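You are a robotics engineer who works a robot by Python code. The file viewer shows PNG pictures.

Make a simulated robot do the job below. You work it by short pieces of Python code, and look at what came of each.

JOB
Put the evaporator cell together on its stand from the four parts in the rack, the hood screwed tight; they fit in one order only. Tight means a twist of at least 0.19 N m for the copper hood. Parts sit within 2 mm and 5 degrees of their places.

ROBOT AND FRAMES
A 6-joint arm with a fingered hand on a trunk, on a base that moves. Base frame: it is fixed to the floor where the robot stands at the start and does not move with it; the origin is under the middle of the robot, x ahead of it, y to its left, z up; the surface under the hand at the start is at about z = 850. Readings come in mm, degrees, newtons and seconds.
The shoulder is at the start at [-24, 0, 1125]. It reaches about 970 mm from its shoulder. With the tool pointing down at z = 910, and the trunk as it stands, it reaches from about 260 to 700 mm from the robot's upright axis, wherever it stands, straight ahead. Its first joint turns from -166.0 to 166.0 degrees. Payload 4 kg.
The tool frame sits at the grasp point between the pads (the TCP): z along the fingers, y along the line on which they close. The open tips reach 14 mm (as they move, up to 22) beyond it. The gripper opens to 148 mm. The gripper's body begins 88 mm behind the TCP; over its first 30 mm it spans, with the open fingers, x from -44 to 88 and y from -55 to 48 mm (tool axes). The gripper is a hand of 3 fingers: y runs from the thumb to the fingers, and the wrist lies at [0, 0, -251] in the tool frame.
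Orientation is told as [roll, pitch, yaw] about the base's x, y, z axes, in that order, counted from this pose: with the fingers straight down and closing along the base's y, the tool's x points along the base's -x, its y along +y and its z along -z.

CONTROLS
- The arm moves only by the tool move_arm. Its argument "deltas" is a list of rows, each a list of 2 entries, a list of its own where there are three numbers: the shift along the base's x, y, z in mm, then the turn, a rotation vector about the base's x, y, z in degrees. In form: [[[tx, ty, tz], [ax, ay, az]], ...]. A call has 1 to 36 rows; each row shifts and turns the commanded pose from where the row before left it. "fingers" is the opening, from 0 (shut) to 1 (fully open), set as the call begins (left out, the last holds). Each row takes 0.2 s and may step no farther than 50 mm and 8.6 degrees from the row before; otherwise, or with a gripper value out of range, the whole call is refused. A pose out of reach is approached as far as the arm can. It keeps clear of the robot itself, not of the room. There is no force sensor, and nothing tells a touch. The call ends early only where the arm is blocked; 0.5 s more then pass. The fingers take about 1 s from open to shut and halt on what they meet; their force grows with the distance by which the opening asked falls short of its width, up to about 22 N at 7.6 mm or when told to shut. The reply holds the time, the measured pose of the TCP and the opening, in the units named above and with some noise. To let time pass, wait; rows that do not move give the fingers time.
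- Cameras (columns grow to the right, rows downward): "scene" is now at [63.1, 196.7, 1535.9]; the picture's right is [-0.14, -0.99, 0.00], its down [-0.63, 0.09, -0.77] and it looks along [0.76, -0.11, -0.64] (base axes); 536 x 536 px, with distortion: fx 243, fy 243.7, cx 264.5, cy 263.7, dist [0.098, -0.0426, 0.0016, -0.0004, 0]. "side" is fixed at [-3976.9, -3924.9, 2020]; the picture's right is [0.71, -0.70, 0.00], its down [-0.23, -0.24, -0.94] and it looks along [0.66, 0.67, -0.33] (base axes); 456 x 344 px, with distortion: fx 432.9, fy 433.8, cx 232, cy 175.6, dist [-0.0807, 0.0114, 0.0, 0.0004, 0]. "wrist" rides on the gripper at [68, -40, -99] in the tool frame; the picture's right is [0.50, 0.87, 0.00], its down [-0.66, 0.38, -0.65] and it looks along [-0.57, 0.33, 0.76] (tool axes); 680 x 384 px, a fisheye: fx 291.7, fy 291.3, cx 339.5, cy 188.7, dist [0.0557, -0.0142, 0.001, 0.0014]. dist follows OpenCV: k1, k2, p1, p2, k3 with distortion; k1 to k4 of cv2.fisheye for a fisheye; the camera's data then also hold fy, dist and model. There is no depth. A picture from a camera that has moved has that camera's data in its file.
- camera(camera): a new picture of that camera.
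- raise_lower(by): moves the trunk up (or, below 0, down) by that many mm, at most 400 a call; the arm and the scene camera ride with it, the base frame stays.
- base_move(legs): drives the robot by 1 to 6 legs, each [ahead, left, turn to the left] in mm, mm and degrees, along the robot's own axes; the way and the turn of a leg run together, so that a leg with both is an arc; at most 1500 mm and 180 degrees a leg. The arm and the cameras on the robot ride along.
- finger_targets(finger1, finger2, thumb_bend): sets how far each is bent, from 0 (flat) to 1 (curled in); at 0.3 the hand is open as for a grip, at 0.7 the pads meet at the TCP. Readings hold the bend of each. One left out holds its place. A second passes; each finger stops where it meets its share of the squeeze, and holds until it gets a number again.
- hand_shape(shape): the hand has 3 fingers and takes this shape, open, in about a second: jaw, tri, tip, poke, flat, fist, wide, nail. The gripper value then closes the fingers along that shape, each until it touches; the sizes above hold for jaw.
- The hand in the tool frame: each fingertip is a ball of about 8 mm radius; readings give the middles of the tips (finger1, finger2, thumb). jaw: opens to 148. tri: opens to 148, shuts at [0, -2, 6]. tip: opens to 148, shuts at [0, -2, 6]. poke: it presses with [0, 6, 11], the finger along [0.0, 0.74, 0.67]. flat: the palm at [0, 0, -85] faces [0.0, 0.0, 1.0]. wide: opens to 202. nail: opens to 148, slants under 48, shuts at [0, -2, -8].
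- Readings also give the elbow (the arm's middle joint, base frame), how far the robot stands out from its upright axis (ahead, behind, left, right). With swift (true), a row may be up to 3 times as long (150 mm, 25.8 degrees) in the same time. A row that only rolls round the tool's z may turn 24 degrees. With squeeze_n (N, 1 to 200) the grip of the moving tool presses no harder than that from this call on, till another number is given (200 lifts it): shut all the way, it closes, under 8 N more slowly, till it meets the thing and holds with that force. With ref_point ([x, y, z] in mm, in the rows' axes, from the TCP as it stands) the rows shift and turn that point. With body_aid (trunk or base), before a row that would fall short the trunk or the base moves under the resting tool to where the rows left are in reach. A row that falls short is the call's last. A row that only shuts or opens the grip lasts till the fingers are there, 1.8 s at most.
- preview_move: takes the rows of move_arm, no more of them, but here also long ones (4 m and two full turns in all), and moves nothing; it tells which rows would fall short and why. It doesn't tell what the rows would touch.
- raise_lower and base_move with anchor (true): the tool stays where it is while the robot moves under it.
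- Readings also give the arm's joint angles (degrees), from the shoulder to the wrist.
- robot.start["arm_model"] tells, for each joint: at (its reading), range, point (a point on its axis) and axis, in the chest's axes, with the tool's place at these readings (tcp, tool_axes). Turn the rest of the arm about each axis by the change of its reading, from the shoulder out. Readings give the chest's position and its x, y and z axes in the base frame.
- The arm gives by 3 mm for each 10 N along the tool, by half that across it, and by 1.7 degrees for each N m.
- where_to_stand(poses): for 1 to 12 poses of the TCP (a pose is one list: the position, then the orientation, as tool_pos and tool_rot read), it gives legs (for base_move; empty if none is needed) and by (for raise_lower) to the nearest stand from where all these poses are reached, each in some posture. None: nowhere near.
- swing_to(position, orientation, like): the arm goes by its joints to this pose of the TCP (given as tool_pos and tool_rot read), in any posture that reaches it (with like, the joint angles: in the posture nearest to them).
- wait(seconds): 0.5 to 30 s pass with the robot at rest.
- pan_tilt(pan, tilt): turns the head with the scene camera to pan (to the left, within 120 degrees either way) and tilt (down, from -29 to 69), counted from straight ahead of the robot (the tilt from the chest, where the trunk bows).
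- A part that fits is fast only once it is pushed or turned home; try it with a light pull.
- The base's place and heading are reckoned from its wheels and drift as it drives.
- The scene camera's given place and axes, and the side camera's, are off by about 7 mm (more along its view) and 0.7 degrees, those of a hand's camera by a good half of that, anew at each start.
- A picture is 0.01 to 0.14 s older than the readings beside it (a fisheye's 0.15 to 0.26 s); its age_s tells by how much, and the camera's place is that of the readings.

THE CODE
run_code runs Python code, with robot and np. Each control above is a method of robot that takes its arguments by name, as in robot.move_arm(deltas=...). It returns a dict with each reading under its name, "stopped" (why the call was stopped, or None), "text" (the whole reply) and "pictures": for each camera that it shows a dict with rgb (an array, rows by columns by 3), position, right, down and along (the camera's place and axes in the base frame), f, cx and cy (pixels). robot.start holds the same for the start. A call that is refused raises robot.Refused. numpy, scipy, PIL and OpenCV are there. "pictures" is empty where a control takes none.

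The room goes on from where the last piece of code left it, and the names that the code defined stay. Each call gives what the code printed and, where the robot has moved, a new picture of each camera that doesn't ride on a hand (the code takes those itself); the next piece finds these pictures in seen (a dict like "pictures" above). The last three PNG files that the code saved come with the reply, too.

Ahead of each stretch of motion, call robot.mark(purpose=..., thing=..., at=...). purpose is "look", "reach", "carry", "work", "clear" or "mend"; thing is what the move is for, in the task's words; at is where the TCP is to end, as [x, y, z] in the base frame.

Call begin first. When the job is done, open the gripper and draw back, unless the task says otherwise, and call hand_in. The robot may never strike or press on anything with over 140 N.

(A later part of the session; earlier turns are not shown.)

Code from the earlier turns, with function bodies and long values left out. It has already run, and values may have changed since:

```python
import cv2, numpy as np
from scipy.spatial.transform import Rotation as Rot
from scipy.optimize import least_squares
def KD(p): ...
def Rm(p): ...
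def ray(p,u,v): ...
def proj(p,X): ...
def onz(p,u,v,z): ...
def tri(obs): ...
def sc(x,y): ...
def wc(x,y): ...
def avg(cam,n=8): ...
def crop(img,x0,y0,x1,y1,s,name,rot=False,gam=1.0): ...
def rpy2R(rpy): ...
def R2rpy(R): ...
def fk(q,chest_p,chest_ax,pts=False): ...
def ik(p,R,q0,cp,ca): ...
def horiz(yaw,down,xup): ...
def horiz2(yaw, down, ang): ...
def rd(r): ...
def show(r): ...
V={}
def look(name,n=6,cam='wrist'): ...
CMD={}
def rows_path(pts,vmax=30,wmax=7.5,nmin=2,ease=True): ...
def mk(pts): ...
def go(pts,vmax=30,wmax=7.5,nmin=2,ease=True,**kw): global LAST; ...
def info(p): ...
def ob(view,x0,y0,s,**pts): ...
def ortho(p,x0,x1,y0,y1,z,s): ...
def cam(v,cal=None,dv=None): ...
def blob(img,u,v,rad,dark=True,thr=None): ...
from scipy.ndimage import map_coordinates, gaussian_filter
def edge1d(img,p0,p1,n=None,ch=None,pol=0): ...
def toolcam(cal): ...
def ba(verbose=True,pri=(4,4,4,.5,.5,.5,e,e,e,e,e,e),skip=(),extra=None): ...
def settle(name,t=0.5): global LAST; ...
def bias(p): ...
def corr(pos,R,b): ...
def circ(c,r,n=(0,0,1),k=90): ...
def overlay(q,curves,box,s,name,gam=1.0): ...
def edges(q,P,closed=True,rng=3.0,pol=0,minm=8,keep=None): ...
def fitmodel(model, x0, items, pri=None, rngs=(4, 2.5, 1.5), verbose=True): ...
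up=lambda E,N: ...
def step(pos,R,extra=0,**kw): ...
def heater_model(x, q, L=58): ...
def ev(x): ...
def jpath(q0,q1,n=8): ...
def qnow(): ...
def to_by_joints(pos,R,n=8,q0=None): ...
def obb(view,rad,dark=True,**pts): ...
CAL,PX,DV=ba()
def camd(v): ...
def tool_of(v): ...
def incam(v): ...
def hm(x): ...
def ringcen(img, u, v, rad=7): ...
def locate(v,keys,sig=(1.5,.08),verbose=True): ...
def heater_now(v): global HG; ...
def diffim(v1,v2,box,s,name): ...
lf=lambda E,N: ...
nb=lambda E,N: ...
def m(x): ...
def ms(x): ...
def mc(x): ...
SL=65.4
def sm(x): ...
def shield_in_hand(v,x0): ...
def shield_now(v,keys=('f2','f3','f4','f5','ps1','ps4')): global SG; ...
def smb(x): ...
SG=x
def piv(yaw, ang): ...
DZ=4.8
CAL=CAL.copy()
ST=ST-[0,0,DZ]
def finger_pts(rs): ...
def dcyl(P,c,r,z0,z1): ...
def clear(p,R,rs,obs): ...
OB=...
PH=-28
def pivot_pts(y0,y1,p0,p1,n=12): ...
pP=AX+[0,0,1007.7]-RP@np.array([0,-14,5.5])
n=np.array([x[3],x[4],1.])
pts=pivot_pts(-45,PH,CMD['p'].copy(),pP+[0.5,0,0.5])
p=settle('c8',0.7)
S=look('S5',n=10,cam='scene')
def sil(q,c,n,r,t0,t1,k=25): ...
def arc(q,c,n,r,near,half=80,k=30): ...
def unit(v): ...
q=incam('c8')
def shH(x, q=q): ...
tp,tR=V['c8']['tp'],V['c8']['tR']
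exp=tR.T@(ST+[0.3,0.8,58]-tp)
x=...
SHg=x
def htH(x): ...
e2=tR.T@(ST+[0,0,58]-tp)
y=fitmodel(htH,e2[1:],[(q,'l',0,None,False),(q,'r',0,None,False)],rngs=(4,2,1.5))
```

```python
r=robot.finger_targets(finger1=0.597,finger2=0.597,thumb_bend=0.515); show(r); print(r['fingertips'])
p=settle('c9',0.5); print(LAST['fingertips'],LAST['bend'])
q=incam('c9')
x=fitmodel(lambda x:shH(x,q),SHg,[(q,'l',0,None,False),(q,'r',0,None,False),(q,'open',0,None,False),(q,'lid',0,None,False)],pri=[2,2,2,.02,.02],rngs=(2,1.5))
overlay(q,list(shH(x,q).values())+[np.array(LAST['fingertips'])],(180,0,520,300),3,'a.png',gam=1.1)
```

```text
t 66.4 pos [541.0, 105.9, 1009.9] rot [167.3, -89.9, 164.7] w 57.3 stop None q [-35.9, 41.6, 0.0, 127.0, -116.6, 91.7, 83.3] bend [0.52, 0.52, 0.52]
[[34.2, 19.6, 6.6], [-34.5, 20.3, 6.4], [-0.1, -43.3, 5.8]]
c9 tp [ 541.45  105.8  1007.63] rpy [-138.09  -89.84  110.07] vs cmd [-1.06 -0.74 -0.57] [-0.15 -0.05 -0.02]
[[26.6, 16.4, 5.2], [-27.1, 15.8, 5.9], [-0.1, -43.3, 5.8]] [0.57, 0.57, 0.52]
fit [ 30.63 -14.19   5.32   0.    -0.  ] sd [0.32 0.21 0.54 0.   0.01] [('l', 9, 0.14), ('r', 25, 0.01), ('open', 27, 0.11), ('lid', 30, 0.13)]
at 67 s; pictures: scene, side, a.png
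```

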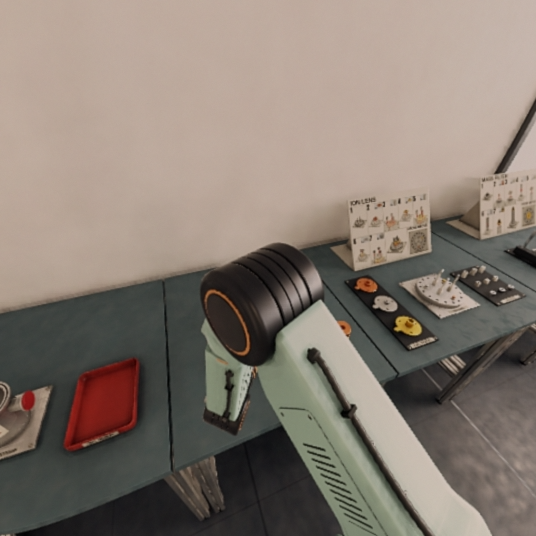

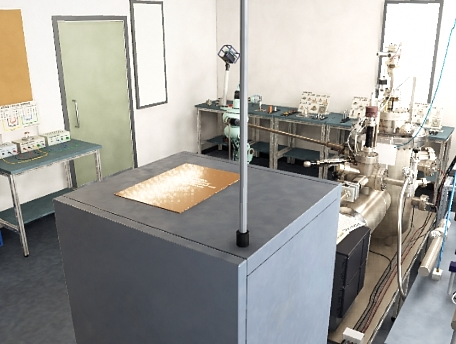

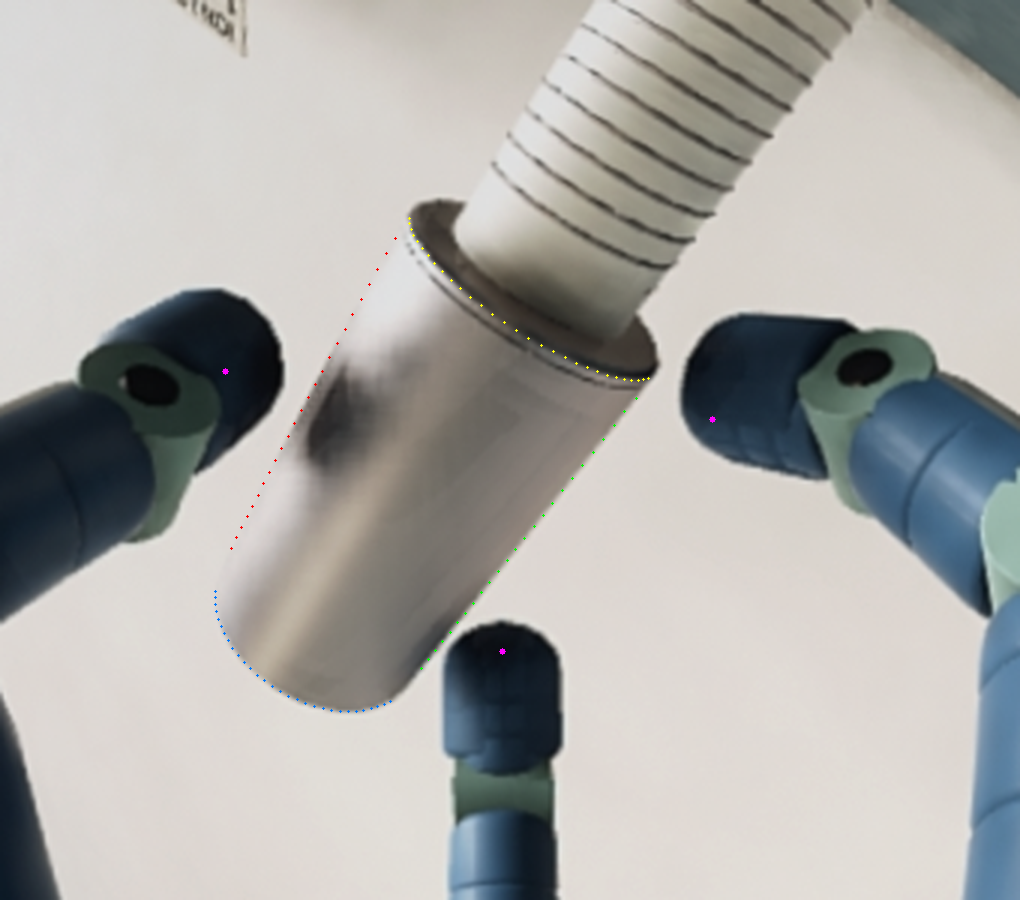

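```python
p=settle('c9',0.8); print(LAST['fingertips'],LAST['bend'])
q=incam('c9')
x=fitmodel(lambda x:shH(x,q),SHg,[(q,'l',0,None,False),(q,'r',0,None,False),(q,'open',0,None,False),(q,'lid',0,None,False)],pri=[2,2,2,.02,.02],rngs=(2,1.5))
def ball(q,c,r): 
    d=np.array(c)-q['position']; D=np.linalg.norm(d); return circ(np.array(c)-d/D*r*r/D,r*np.sqrt(1-r*r/D/D),d,40)
overlay(q,list(shH(x,q).values())+[np.vstack([ball(q,c,8) for c in LAST['fingertips']])],(200,40,480,280),4,'a.png',gam=.8)
```

```text
c9 tp [ 541.45  105.81 1007.63] rpy [-137.47  -89.84  109.45] vs cmd [-1.06 -0.74 -0.57] [-0.15 -0.05 -0.02]
[[24.9, 13.8, 5.9], [-25.2, 13.9, 6.1], [-0.1, -43.3, 5.8]] [0.59, 0.59, 0.52]
fit [ 30.71 -14.23   5.19   0.    -0.  ] sd [0.33 0.21 0.56 0.   0.01] [('l', 9, 0.1), ('r', 25, 0.13), ('open', 27, 0.13), ('lid', 29, 0.14)]
at 68 s; pictures: scene, side, a.png
```

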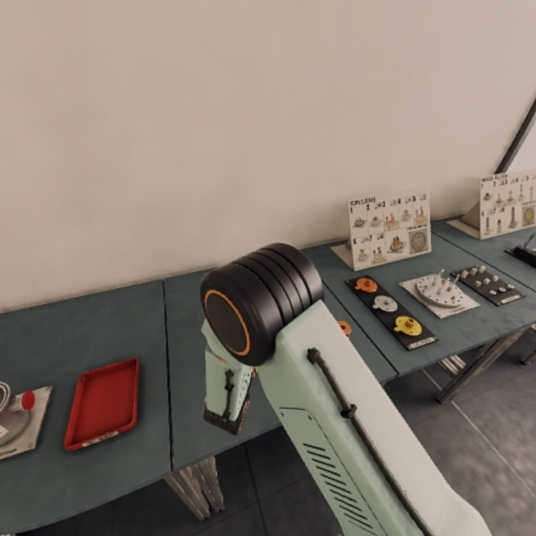

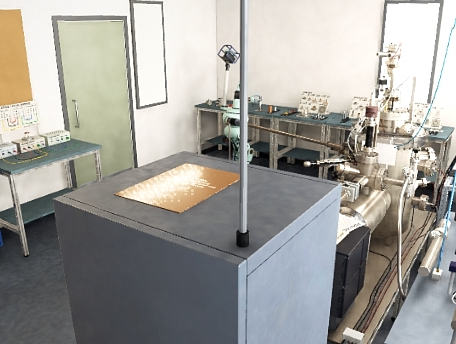

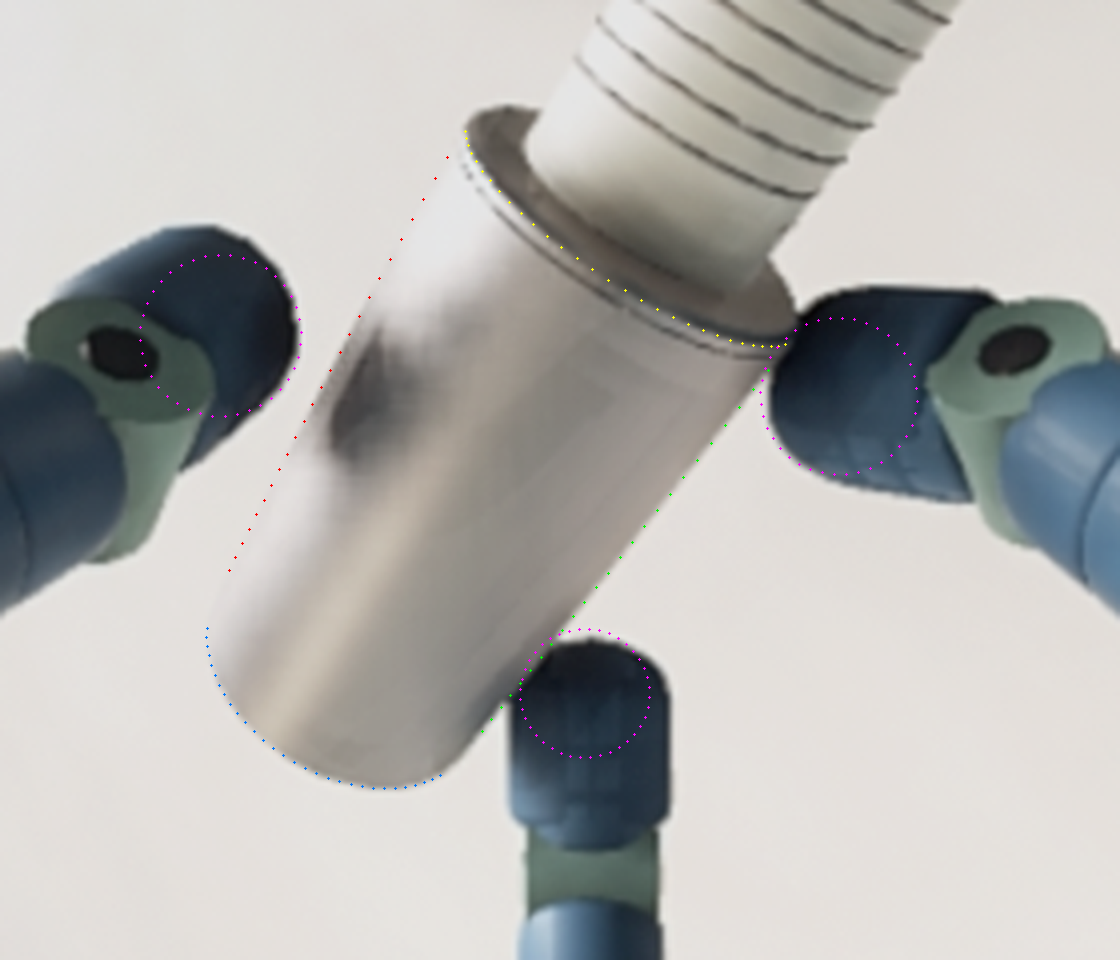

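```python
r=robot.finger_targets(finger1=0.635,finger2=0.635,thumb_bend=0.60); show(r); print(r['fingertips'])
p=settle('c10',1.0); print(LAST['fingertips'],LAST['bend'])
def shieldH(v,x0,rngs=(4,2,1.5),save=None):
    q=incam(v)
    x=fitmodel(lambda x:shH(x,q),x0,[(q,'l',0,None,False),(q,'r',0,None,False),(q,'open',0,None,False),(q,'lid',0,None,False)],pri=[3,3,3,.1,.1],rngs=rngs)
    print('   tilt deg',np.degrees(x[3:]),'open end',x[:3]+SL*unit([-1,x[3],x[4]]))
    if save: overlay(q,list(shH(x,q).values()),(200,40,480,280),4,save,gam=.8)
    return x
SHg=shieldH('c10',SHg,save='a.png')
```

```text
t 68.9 pos [541.1, 106.2, 1009.8] rot [157.1, -89.8, 174.7] w 35.2 stop None q [-35.9, 41.6, 0.0, 127.0, -116.6, 91.7, 83.3] bend [0.63, 0.63, 0.57]
[[17.6, 10.6, 5.8], [-18.2, 10.0, 7.1], [0.0, -36.9, 8.6]]
c10 tp [ 541.54  106.   1007.64] rpy [-143.17  -89.85  115.16] vs cmd [-0.97 -0.54 -0.56] [-0.13 -0.06 -0.01]
[[17.6, 9.9, 5.6], [-18.2, 10.0, 7.1], [-0.4, -36.8, 7.8]] [0.64, 0.63, 0.57]
fit [ 30.81 -14.24   5.28   0.     0.  ] sd [0.45 0.28 0.77 0.   0.01] [('l', 4, 0.14), ('r', 24, 0.22), ('open', 27, 0.11), ('lid', 28, 0.13)]
   tilt deg [0.07 0.01] open end [-34.59 -14.16   5.29]
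at 70 s; pictures: scene, side, a.png
```

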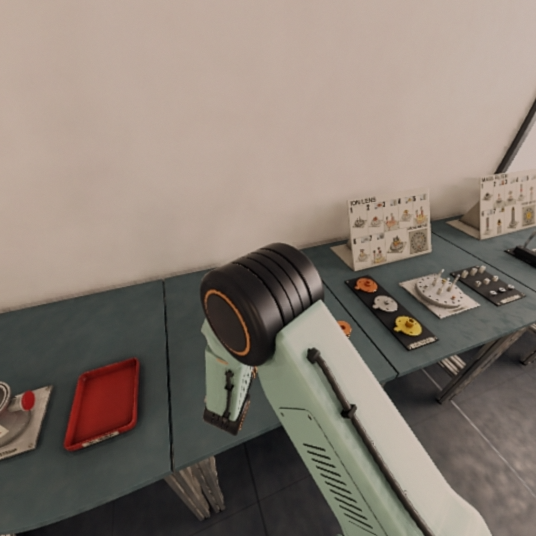

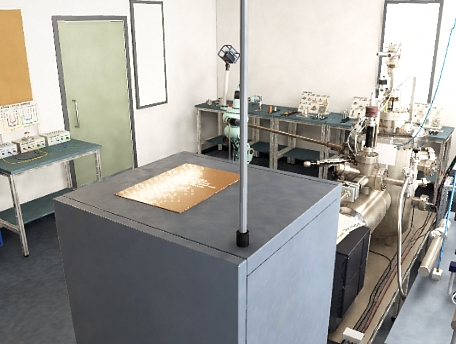

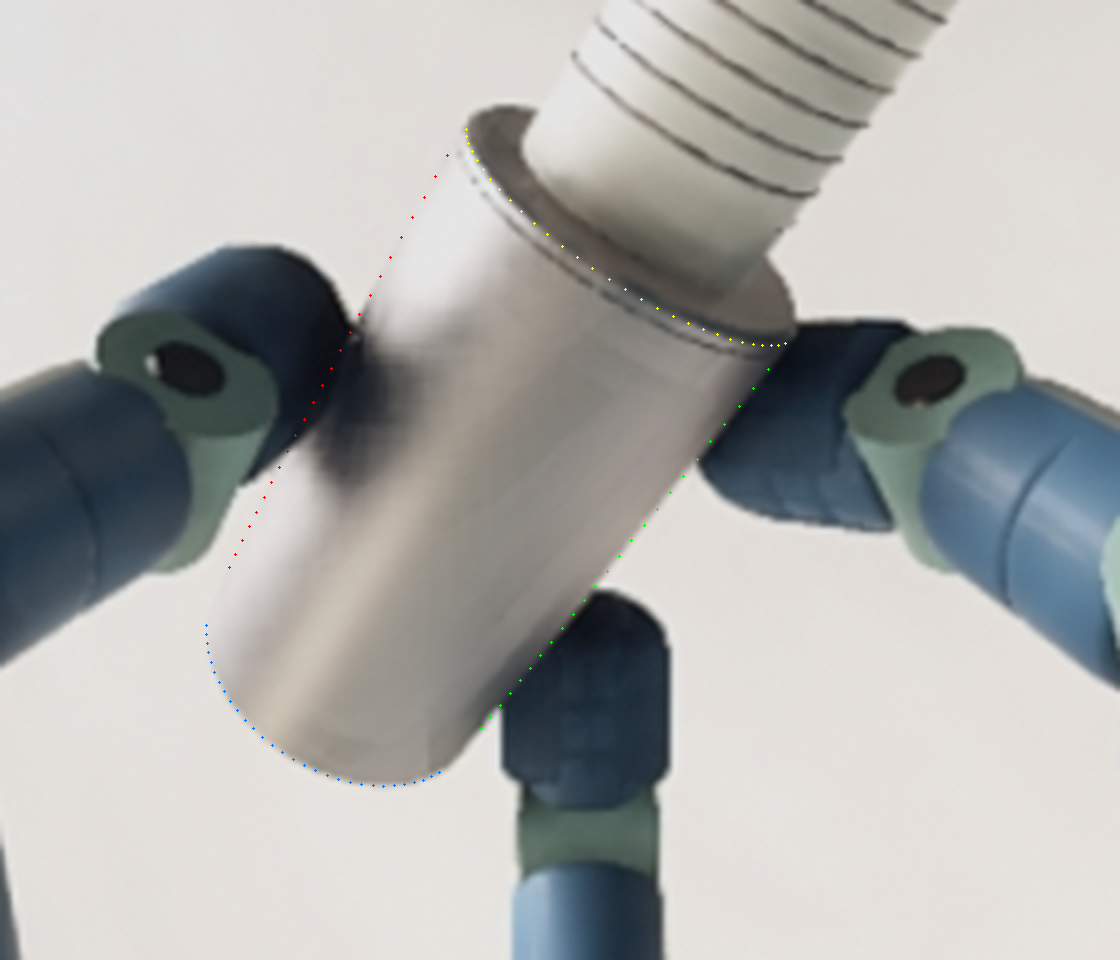

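```python
robot.mark(purpose='carry',thing='shield',at=[528,78,950])
r=go([(CMD['p']+[0,0,40],CMD['R'])],vmax=10)
p=settle('c11',0.5); print(LAST['fingertips'],LAST['bend'])
SHg=shieldH('c11',SHg,save='a.png')
```

```text
t 71.4 pos [540.7, 106.0, 1049.5] rot [132.2, -90.0, -160.4] w 35.0 stop None q [-36.3, 34.9, 0.0, 128.9, -116.3, 89.6, 79.0] bend [0.64, 0.64, 0.57]
   rows 6 err [-1.82 -0.54  1.3 ] [-0.  -0.  -0.2]
c11 tp [ 541.74  106.84 1048.59] rpy [-179.37  -89.83  151.36] vs cmd [-0.77  0.3   0.39] [-0.08 -0.15 -0.01]
[[18.2, 8.5, 4.8], [-17.4, 8.7, 5.2], [-0.4, -36.8, 7.8]] [0.64, 0.64, 0.57]
fit [ 31.21 -14.95   5.37   0.01  -0.  ] sd [0.47 0.29 0.81 0.   0.01] [('l', 6, 0.37), ('r', 25, 0.24), ('open', 28, 0.06), ('lid', 28, 0.14)]
   tilt deg [ 0.7  -0.17] open end [-34.19 -14.16   5.18]
at 72 s; pictures: scene, side, a.png
```

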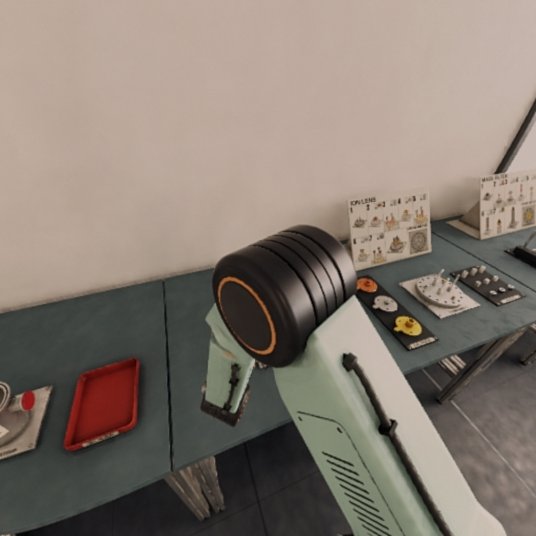

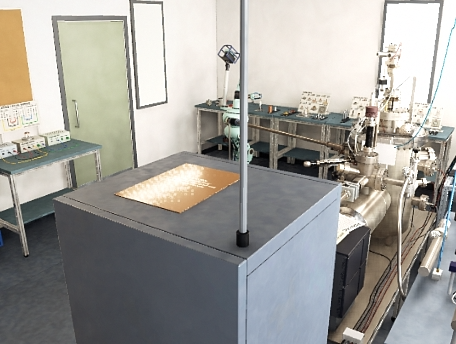

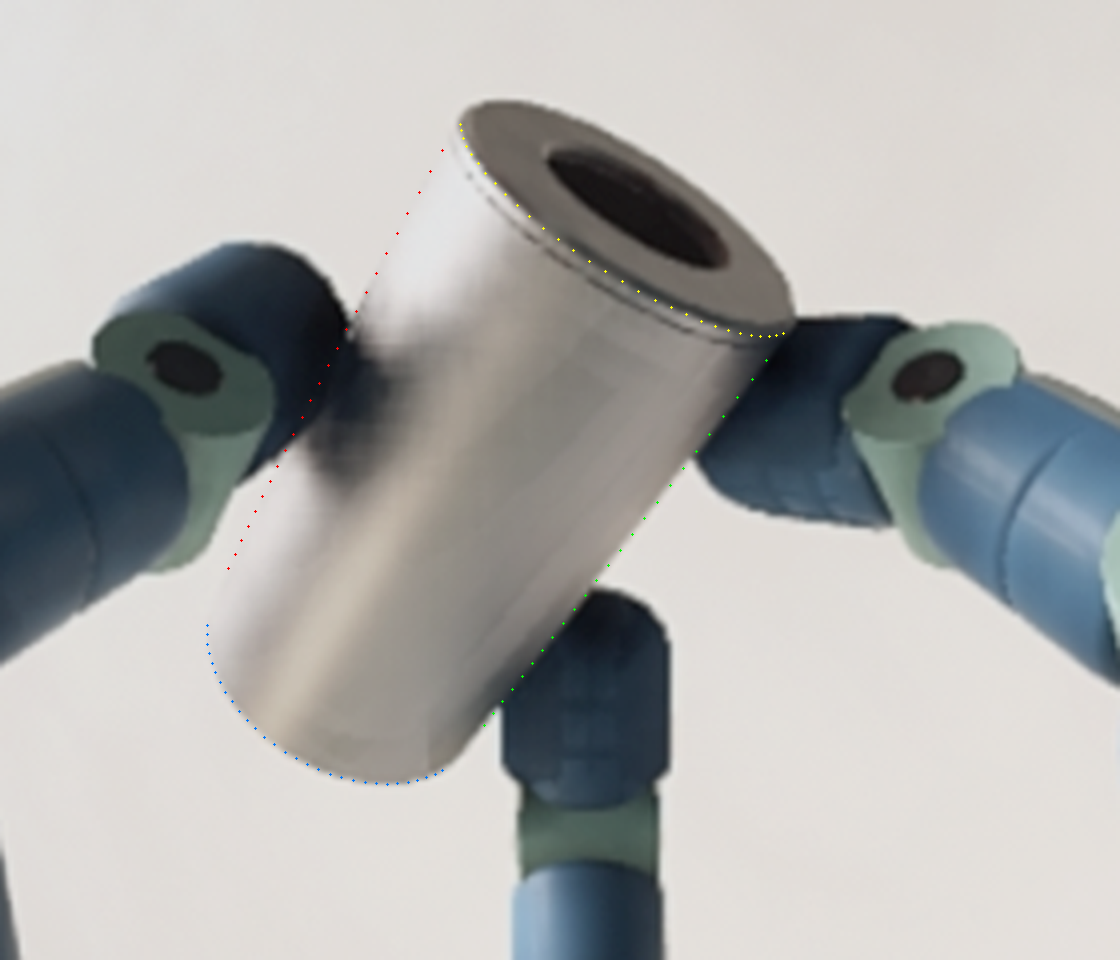

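```python
def Rz(a): return Rot.from_euler('z',a,degrees=True).as_matrix()
Ra=CMD['R']; cen=np.array([-1.5,-14.5,5.3]); c0=CMD['p']+Ra@cen
c1=np.array([ST[0]+0.8,ST[1]+0.2,979+12+32.7])
pts=[]
for t in np.linspace(0,1,13)[1:]:
    R=Ra@Rz(-180*t); c=c0+(c1-c0)*np.array([t,t,max(0,(t-.6)/.4)**2]); pts.append((c-R@cen,R))
OB2={k:v for k,v in OB.items() if k!='shield'}
print([clear(p,R,(20,20,37),OB2)['heater'][0] for p,R in pts])
r=go(pts,vmax=30,wmax=8.4)
p=settle('c12',0.6); print(LAST['fingertips'],LAST['bend'])
SHg=shieldH('c12',SHg)
crop(p['rgb'],0,0,680,384,2,'a.png',gam=.8)
```

```text
[24.8, 17.5, 14.8, 17.2, 24.2, 33.3, 24.2, 17.6, 13.2, 11.8, 13.8, 17.4]
t 77.2 pos [528.6, 80.5, 1025.0] rot [101.1, 90.0, -106.7] w 34.9 stop None q [-33.9, 37.7, 0.0, 132.5, -118.6, 92.1, -95.2] bend [0.64, 0.64, 0.57]
   rows 24 err [-1.01 -0.09 -0.2 ] [-0.  -0.   0.2]
c12 tp [ 529.64   81.19 1024.93] rpy [  83.76   89.94 -124.2 ] vs cmd [ 0.03  0.6  -0.27] [-0.05  0.04  0.04]
[[17.2, 8.9, 5.3], [-17.4, 8.7, 5.2], [-0.4, -36.8, 7.8]] [0.64, 0.64, 0.57]
fit [ 30.56 -15.12   4.74   0.01   0.01] sd [0.33 0.17 0.55 0.   0.01] [('l', 16, 0.06), ('r', 23, 0.25), ('open', 24, 0.18), ('lid', 29, 0.11)]
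   tilt deg [0.68 0.54] open end [-34.83 -14.35   5.35]
at 78 s; pictures: scene, side, a.png
```

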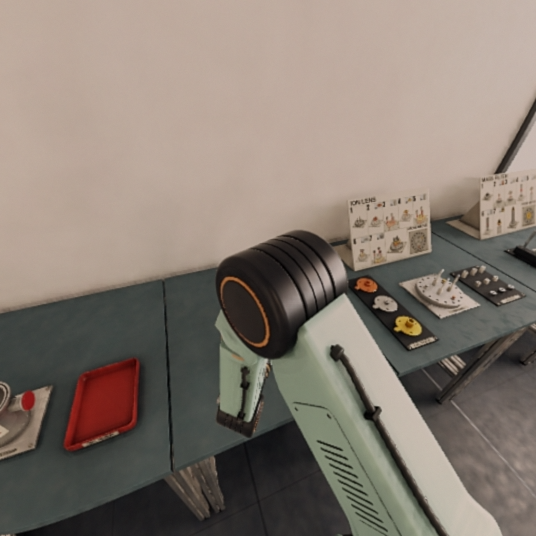

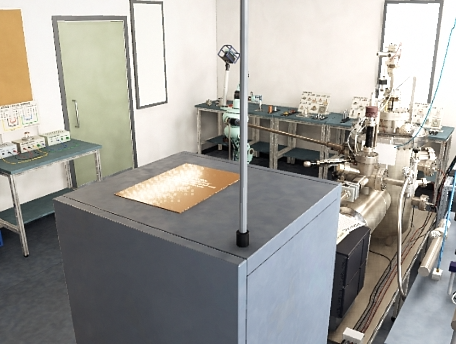

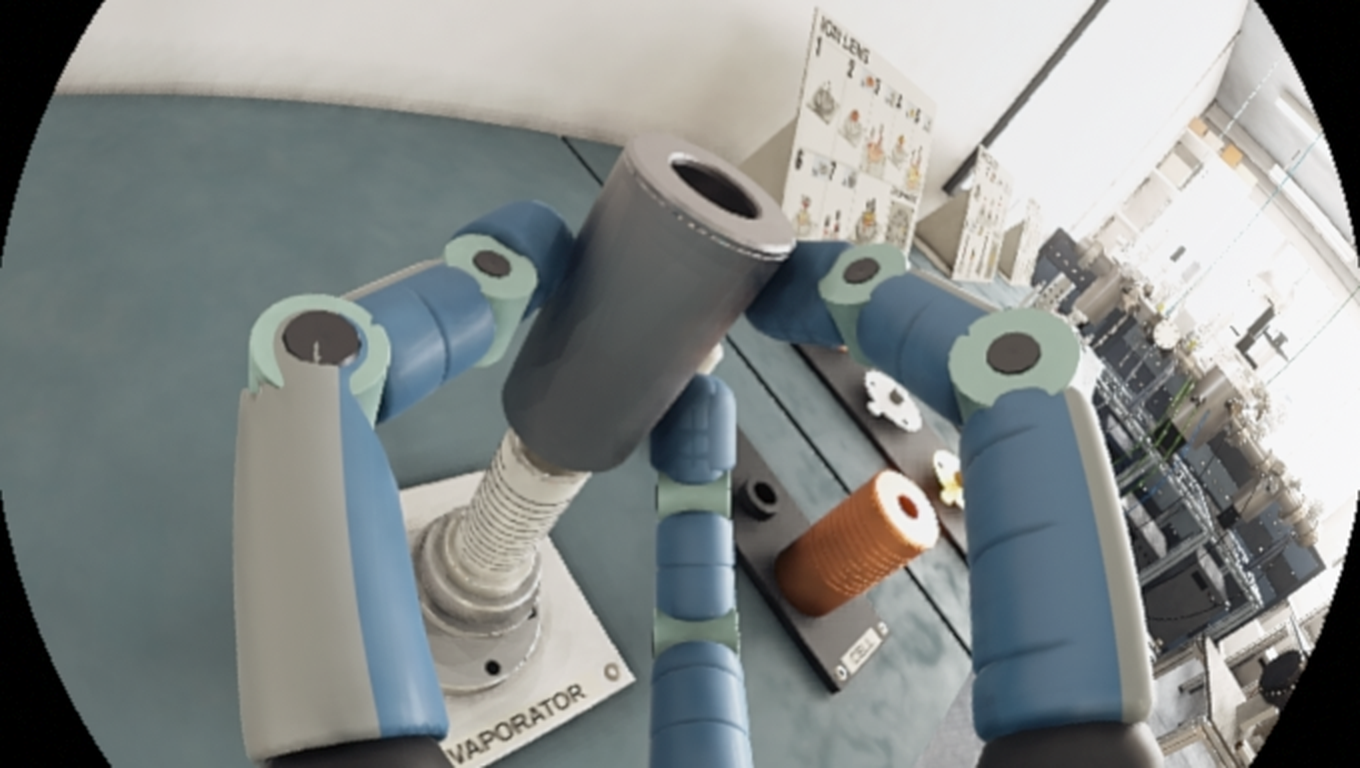

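```python
q=cam('c12')
ks=['f2','f3','ps1','rs1','rs2','hood','ring','w1','w2']
overlay(q,[np.array([PX[k]]) for k in ks]+[circ(ST+[0,0,58],11.95),circ(ST,15.3)],(195,170,485,384),4,'a.png',gam=.8)
crop(q['rgb'],195,190,325,350,7,'b.png')
for k in ks: print(k,proj(q,PX[k])[0])
```

```text
f2 [264.63 303.92]
f3 [246.88 332.1 ]
ps1 [305.99 334.05]
rs1 [440.13 312.18]
rs2 [419.81 334.64]
hood [453.19 251.7 ]
ring [381.48 246.16]
w1 [451.   209.91]
w2 [434.85 190.26]
at 78 s; pictures: a.png, b.png
```

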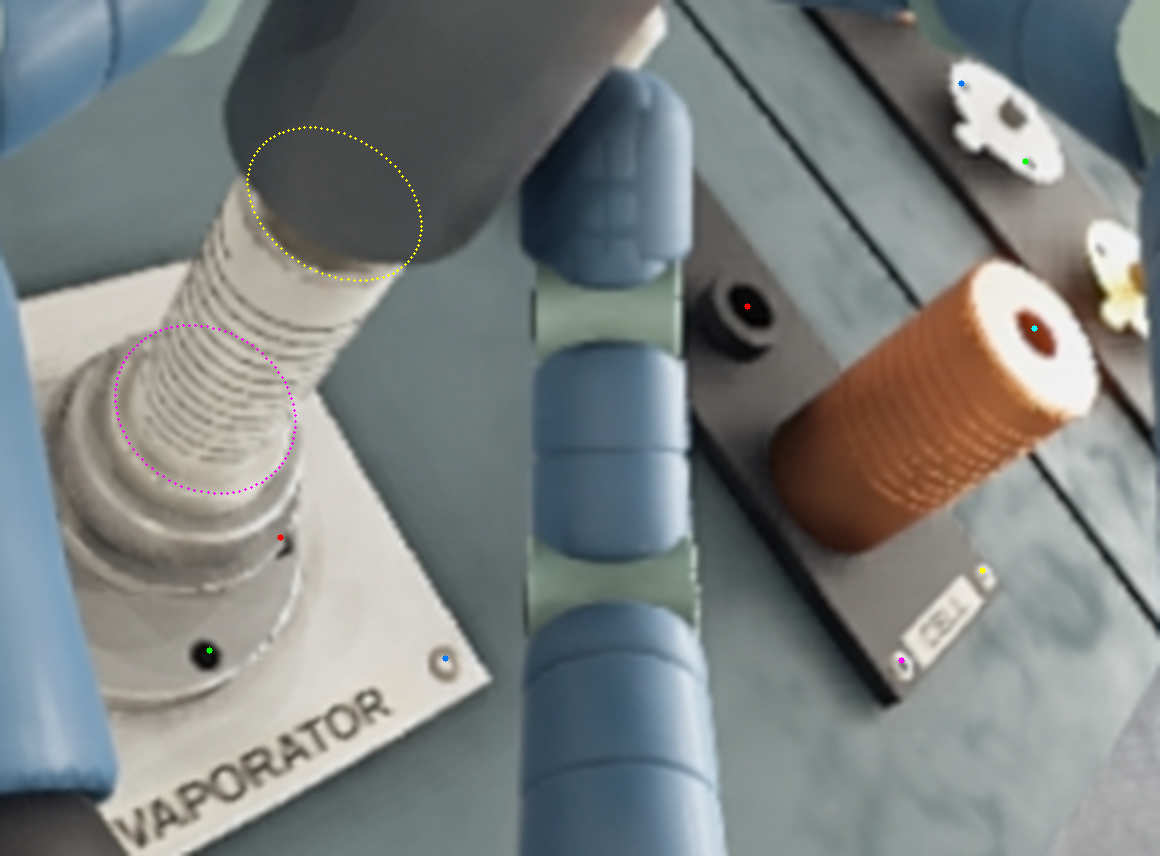

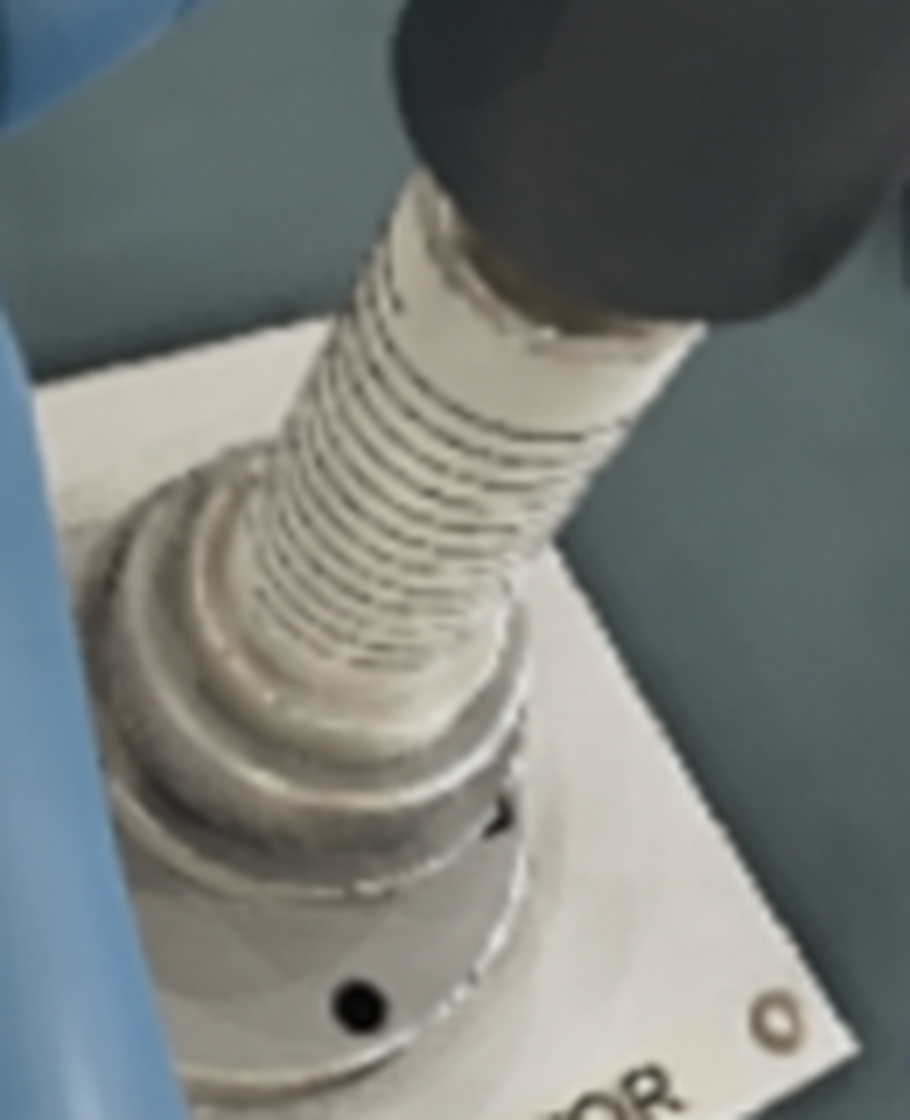

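```python
def locate(v,keys,sig=(1.5,.08),verbose=True,cyl=None):
    q=cam(v); img=V[v]['rgb']; O={}
    for k in keys:
        u,w=proj(q,PX[k])[0]
        if not(6<u<674 and 5<w<378): continue
        px=291.7/np.linalg.norm(PX[k]-q['position'])
        try: O[k]=blob(img,u,w,int((11 if k=='hood' else 5)*px)+1)[0] if k[0] in 'fh' else ringcen(img,u,w,4.0*px)
        except Exception as ex: print(k,'fail')
    ks=list(O); P=np.array([PX[k] for k in ks]); U=np.array([O[k] for k in ks]); W=np.array([.2 if k[0] in 'fp' else .5 for k in ks])[:,None]
    d=np.zeros(6); ED=[]
    for it in range(3 if cyl else 1):
        if cyl and it:
            qq=cam(v,CAL,d); ED=[edges(qq,c,closed=False,rng=2) for c in sil(qq,ST,np.array([0,0,1.]),*cyl,10)]
        def f(d):
            qq=cam(v,CAL,d); r=[((proj(qq,P)-U)/W).ravel(),d[:3]/sig[0],d[3:]/sig[1]]
            if ED: r+=[np.sum((proj(qq,c)-E)*N,1)[ok]/.8 for c,(E,N,ok) in zip(sil(qq,ST,np.array([0,0,1.]),*cyl,10),ED)]
            return np.concatenate(r)
        s=least_squares(f,d,loss='soft_l1'); d=s.x
    DV[v]=d
    if verbose: print(v,'dv',d,'sd',np.sqrt(np.diag(np.linalg.inv(s.jac.T@s.jac)))[:3],{k:r.round(1).tolist() for k,r in zip(ks,proj(cam(v,CAL,d),P)-U)})
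    tp,tR=tool_of(v)
    if verbose: print('  true tool',tp,'vs cmd',tp-CMD['p'])
    return tp,tR
def shield_rel(v,keys,cyl=None):
    tp,tR=locate(v,keys,cyl=cyl); n=unit([-1,SHg[3],SHg[4]])
    a=tp+tR@SHg[:3]-ST; b=tp+tR@(SHg[:3]+n*SL)-ST; print('  lid',a,'open end',b); return a,b
a,b=shield_rel('c12',['f3','ps1','rs1','rs2','hood'],cyl=(11.95,48,56))
```

```text
c12 dv [ 0.96 -1.45 -0.59  0.04 -0.02 -0.02] sd [0.25 0.24 0.61] {'f3': [-0.1, 0.0], 'ps1': [-0.0, -0.2], 'rs1': [-4.4, 10.0], 'rs2': [4.3, 7.1], 'hood': [-0.0, -0.8]}
  true tool [ 530.6    79.74 1024.34] vs cmd [ 0.99 -0.85 -0.86]
  lid [  1.6    0.17 133.96] open end [ 1.75 -0.81 68.56]
at 78 s; pictures: none, as the robot has not moved
```

```python
a,b=shield_rel('c12',['f3','ps1','hood'],cyl=(11.95,48,56))
def upright(a,b,dz,gain=1.0,rot=True):
    # command that puts end b on the stand's axis, dz lower, with b->a vertical
    ax=unit(a-b); w=np.cross(ax,[0,0,1.]) if rot else np.zeros(3); W=Rot.from_rotvec(w).as_matrix()
    lever=(b+ST)-CMD['p']; return CMD['p']+lever-W@lever+np.array([-b[0]*gain,-b[1]*gain,dz]), W@CMD['R']
p1,R1=upright(a,b,-6)
r=go([(p1,R1),(p1+[0,0,-17],R1)],vmax=5)
p=settle('c13',0.5); print(LAST['fingertips'])
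SHg=shieldH('c13',SHg); a,b=shield_rel('c13',['f3','ps1','hood'])
crop(p['rgb'],180,50,500,384,3,'a.png',gam=.8)
```

```text
c12 dv [ 0.96 -1.4  -0.59  0.02 -0.03  0.03] sd [0.26 0.24 0.59] {'f3': [-0.1, 0.1], 'ps1': [-0.0, -0.1], 'hood': [0.0, -0.6]}
  true tool [ 530.6    79.79 1024.35] vs cmd [ 0.99 -0.8  -0.85]
  lid [  1.58   0.25 133.96] open end [ 1.75 -0.76 68.57]
t 79.3 pos [526.1, 79.4, 1002.6] rot [-68.2, 89.4, 83.8] w 34.9 stop None q [-33.8, 41.4, 0.0, 131.6, -118.7, 93.1, -91.9] bend [0.64, 0.64, 0.57]
   rows 6 err [-1.86 -1.4   0.52] [-0.29 -0.21 -0.  ]
c13 tp [ 528.55   80.75 1002.69] rpy [-60.41  89.3   91.76] vs cmd [ 0.59 -0.05  0.61] [-0.19 -0.13  0.17]
[[17.2, 8.9, 5.3], [-17.4, 8.7, 5.2], [-0.4, -36.8, 7.8]]
fit [ 30.44 -15.09   4.89   0.01   0.01] sd [0.35 0.19 0.59 0.   0.01] [('l', 16, 0.13), ('r', 24, 0.24), ('open', 30, 0.25), ('lid', 30, 0.12)]
   tilt deg [0.65 0.4 ] open end [-34.95 -14.35   5.34]
c13 dv [ 0.3  -1.17 -0.72 -0.   -0.    0.01] sd [0.24 0.31 0.58] {'f3': [0.1, 0.0], 'ps1': [-0.0, -0.0], 'hood': [-0.1, -0.0]}
  true tool [ 528.85   79.57 1001.97] vs cmd [ 0.89 -1.23 -0.11]
  lid [ -0.08  -0.43 111.6 ] open end [-0.04 -0.5  46.2 ]
at 80 s; pictures: scene, side, a.png
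```

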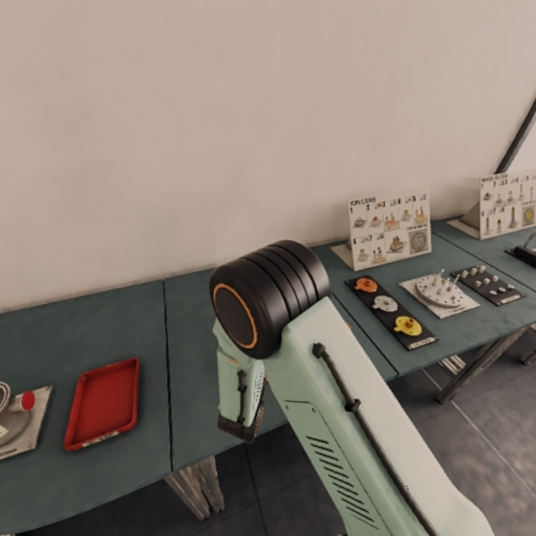

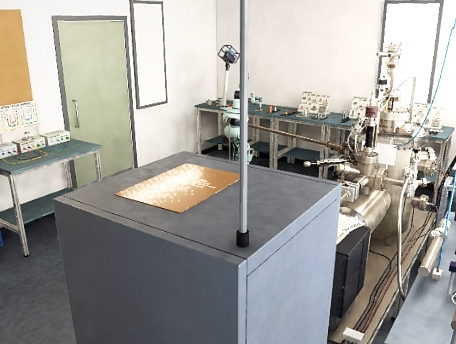

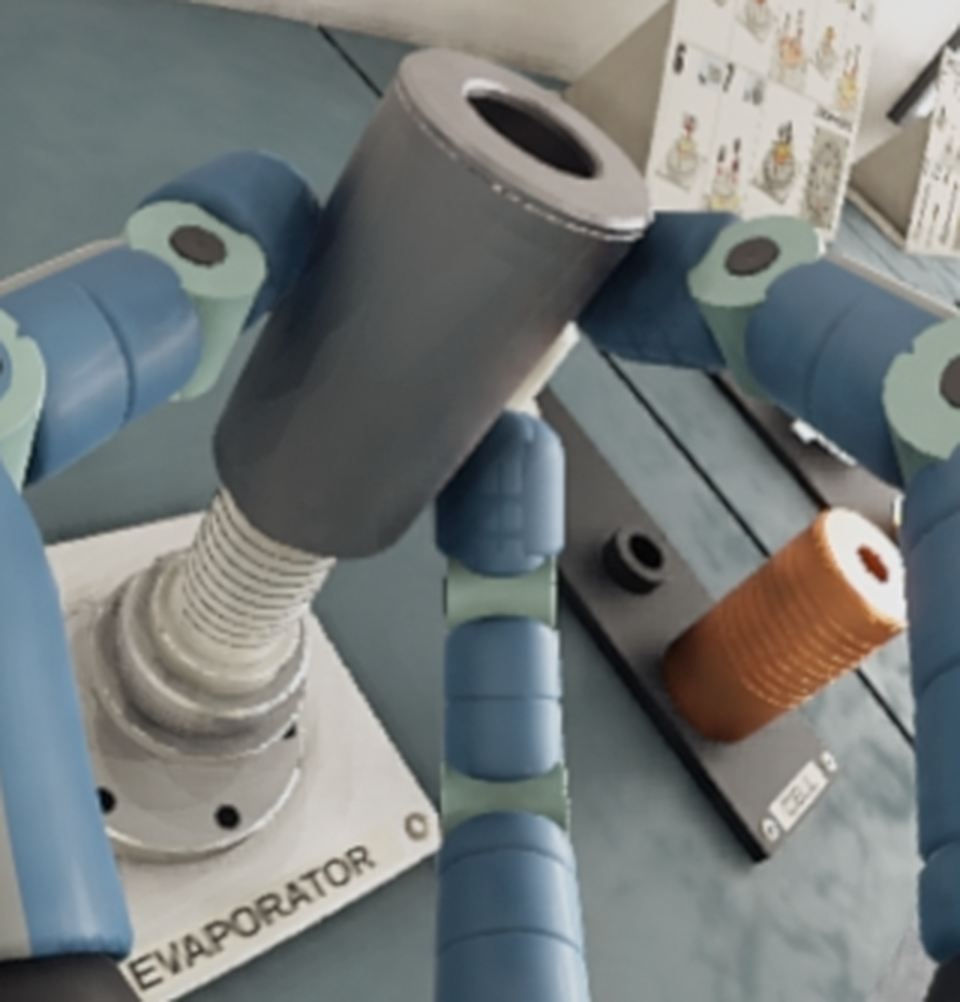

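```python
r=go([(CMD['p']+[0,0.4,-42],CMD['R'])],vmax=7)
p=settle('c14',0.5); print(LAST['fingertips'])
SHg=shieldH('c14',SHg); a,b=shield_rel('c14',['f2','f3','f4','ps1'])
q=camd('c14'); overlay(q,[circ(ST,15.3),circ(ST+b,17.77)],(190,130,380,330),5,'a.png',gam=.8)
```

```text
t 81.7 pos [527.2, 82.0, 960.5] rot [-68.9, 89.2, 83.2] w 34.9 stop None q [-33.4, 48.6, 0.0, 128.4, -118.7, 95.0, -88.4] bend [0.64, 0.64, 0.57]
   rows 8 err [-0.76  0.8   0.42] [-0.09 -0.25  0.1 ]
c14 tp [526.26  82.03 959.65] rpy [-57.53  89.23  94.48] vs cmd [-1.7   0.83 -0.44] [-0.12 -0.09  0.  ]
[[17.2, 8.9, 5.3], [-17.4, 8.7, 5.2], [-0.4, -36.8, 7.8]]
fit [ 30.4  -15.05   4.88   0.01   0.01] sd [0.32 0.17 0.53 0.   0.01] [('l', 18, 0.11), ('r', 24, 0.14), ('open', 25, 0.2), ('lid', 30, 0.02)]
   tilt deg [0.62 0.32] open end [-34.99 -14.35   5.25]
c14 dv [ 1.23 -2.01 -3.27  0.03 -0.01 -1.13] sd [0.24 0.25 0.45] {'f2': [1.6, 0.2], 'f3': [-0.6, -1.5], 'f4': [0.1, -0.1], 'ps1': [-0.1, 4.0]}
  true tool [527.49  80.02 956.38] vs cmd [-0.47 -1.18 -3.7 ]
  lid [-1.2  -0.33 65.98] open end [-1.26 -0.22  0.58]
at 82 s; pictures: scene, side, a.png
```

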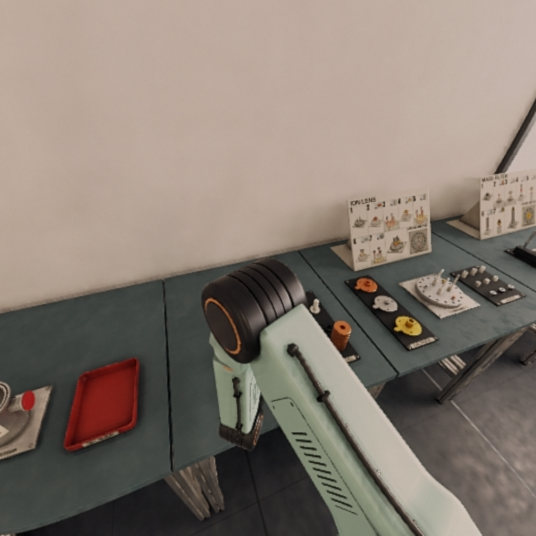

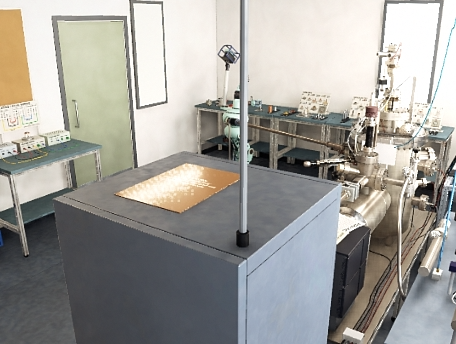

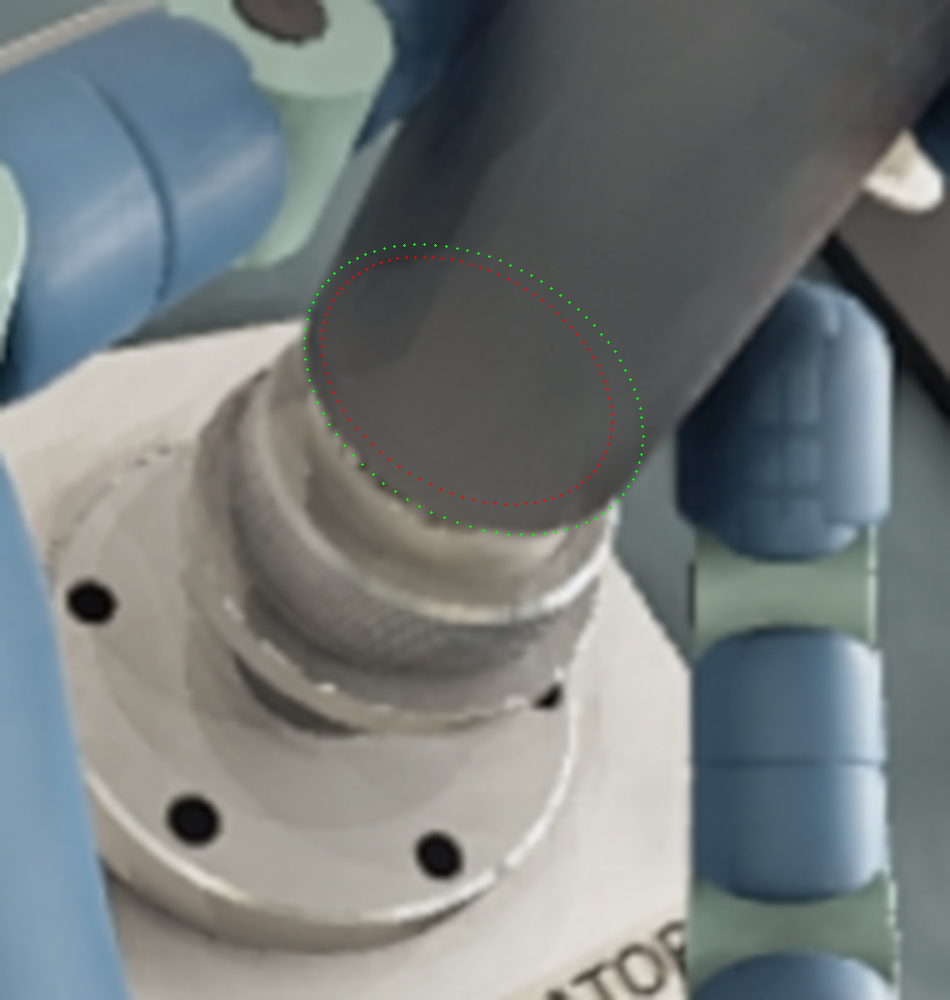

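```python
q=cam('c14')
for k in('f2','f3','f4','f5'): print(k,(proj(q,PX[k])[0]-[190,130]+.5)*5)
a,b=shield_rel('c14',['f3','f4','f5'])
q=camd('c14')
def mcol(x): return dict(top=arc(q,ST+[0,0,x[0]],np.array([0,0,1.]),x[1],True,75),bot=arc(q,ST+[0,0,x[2]],np.array([0,0,1.]),x[3],True,75))
overlay(q,[circ(ST,15.3),circ(ST+b,17.77),circ(ST+[0,0,-6],15.3),circ(ST+[0,0,-6],21),circ(ST+[0,0,-18],24)],(190,130,380,330),5,'a.png',gam=.8)
```

```text
f2 [544.16 662.02]
f3 [444.38 826.8 ]
f4 [199.27 791.24]
f5 [ 96.   575.27]
c14 dv [ 1.92 -1.26 -2.89 -0.02  0.01  0.07] sd [0.54 0.76 1.42] {'f3': [-0.0, -0.5], 'f4': [0.9, 0.0], 'f5': [-1.0, 0.3]}
  true tool [528.19  80.76 956.76] vs cmd [ 0.23 -0.43 -3.33]
  lid [-0.71  0.68 66.35] open end [-0.8   0.74  0.95]
at 82 s; pictures: a.png
```

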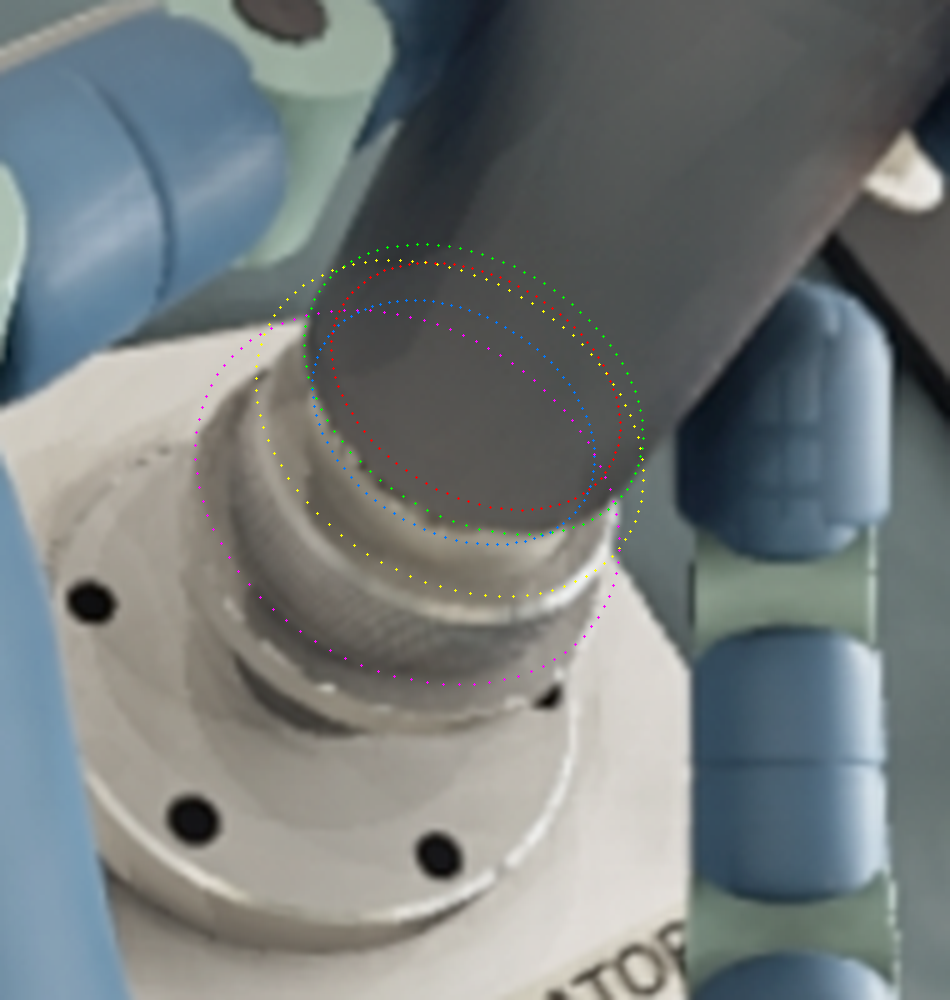

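```python
_blob=blob
def blob(img,u,v,rad,dark=True,thr=None):
    g=gaussian_filter(img.astype(float).mean(2),1.5); R=min(rad,8); x0,y0=max(int(round(u))-R,0),max(int(round(v))-R,0)
    a=g[y0:y0+2*R+1,x0:x0+2*R+1]; j,i=np.unravel_index(a.argmin(),a.shape)
    uv,_=_blob(img,x0+i,y0+j,rad,dark,thr); return _blob(img,*uv,rad,dark,thr)
a,b=shield_rel('c14',['f3','f4','f5'])
q=camd('c14')
overlay(q,[circ(ST,15.3),circ(ST+b,17.77),circ(ST+[0,0,-8],15.3),circ(ST+[0,0,-8],21),circ(ST+[0,0,-20],24),np.array([PX[k] for k in('f2','f3','f4','f5')])],(190,130,380,330),5,'a.png',gam=.8)
```

```text
c14 dv [ 2.7  -0.86  1.99 -0.01  0.01  0.05] sd [0.29 0.29 0.61] {'f3': [0.1, -0.2], 'f4': [0.1, 0.0], 'f5': [-0.3, 0.1]}
  true tool [528.96  81.17 961.64] vs cmd [ 1.   -0.03  1.55]
  lid [ 0.07  1.08 71.23] open end [-0.01  1.14  5.83]
at 82 s; pictures: a.png
```

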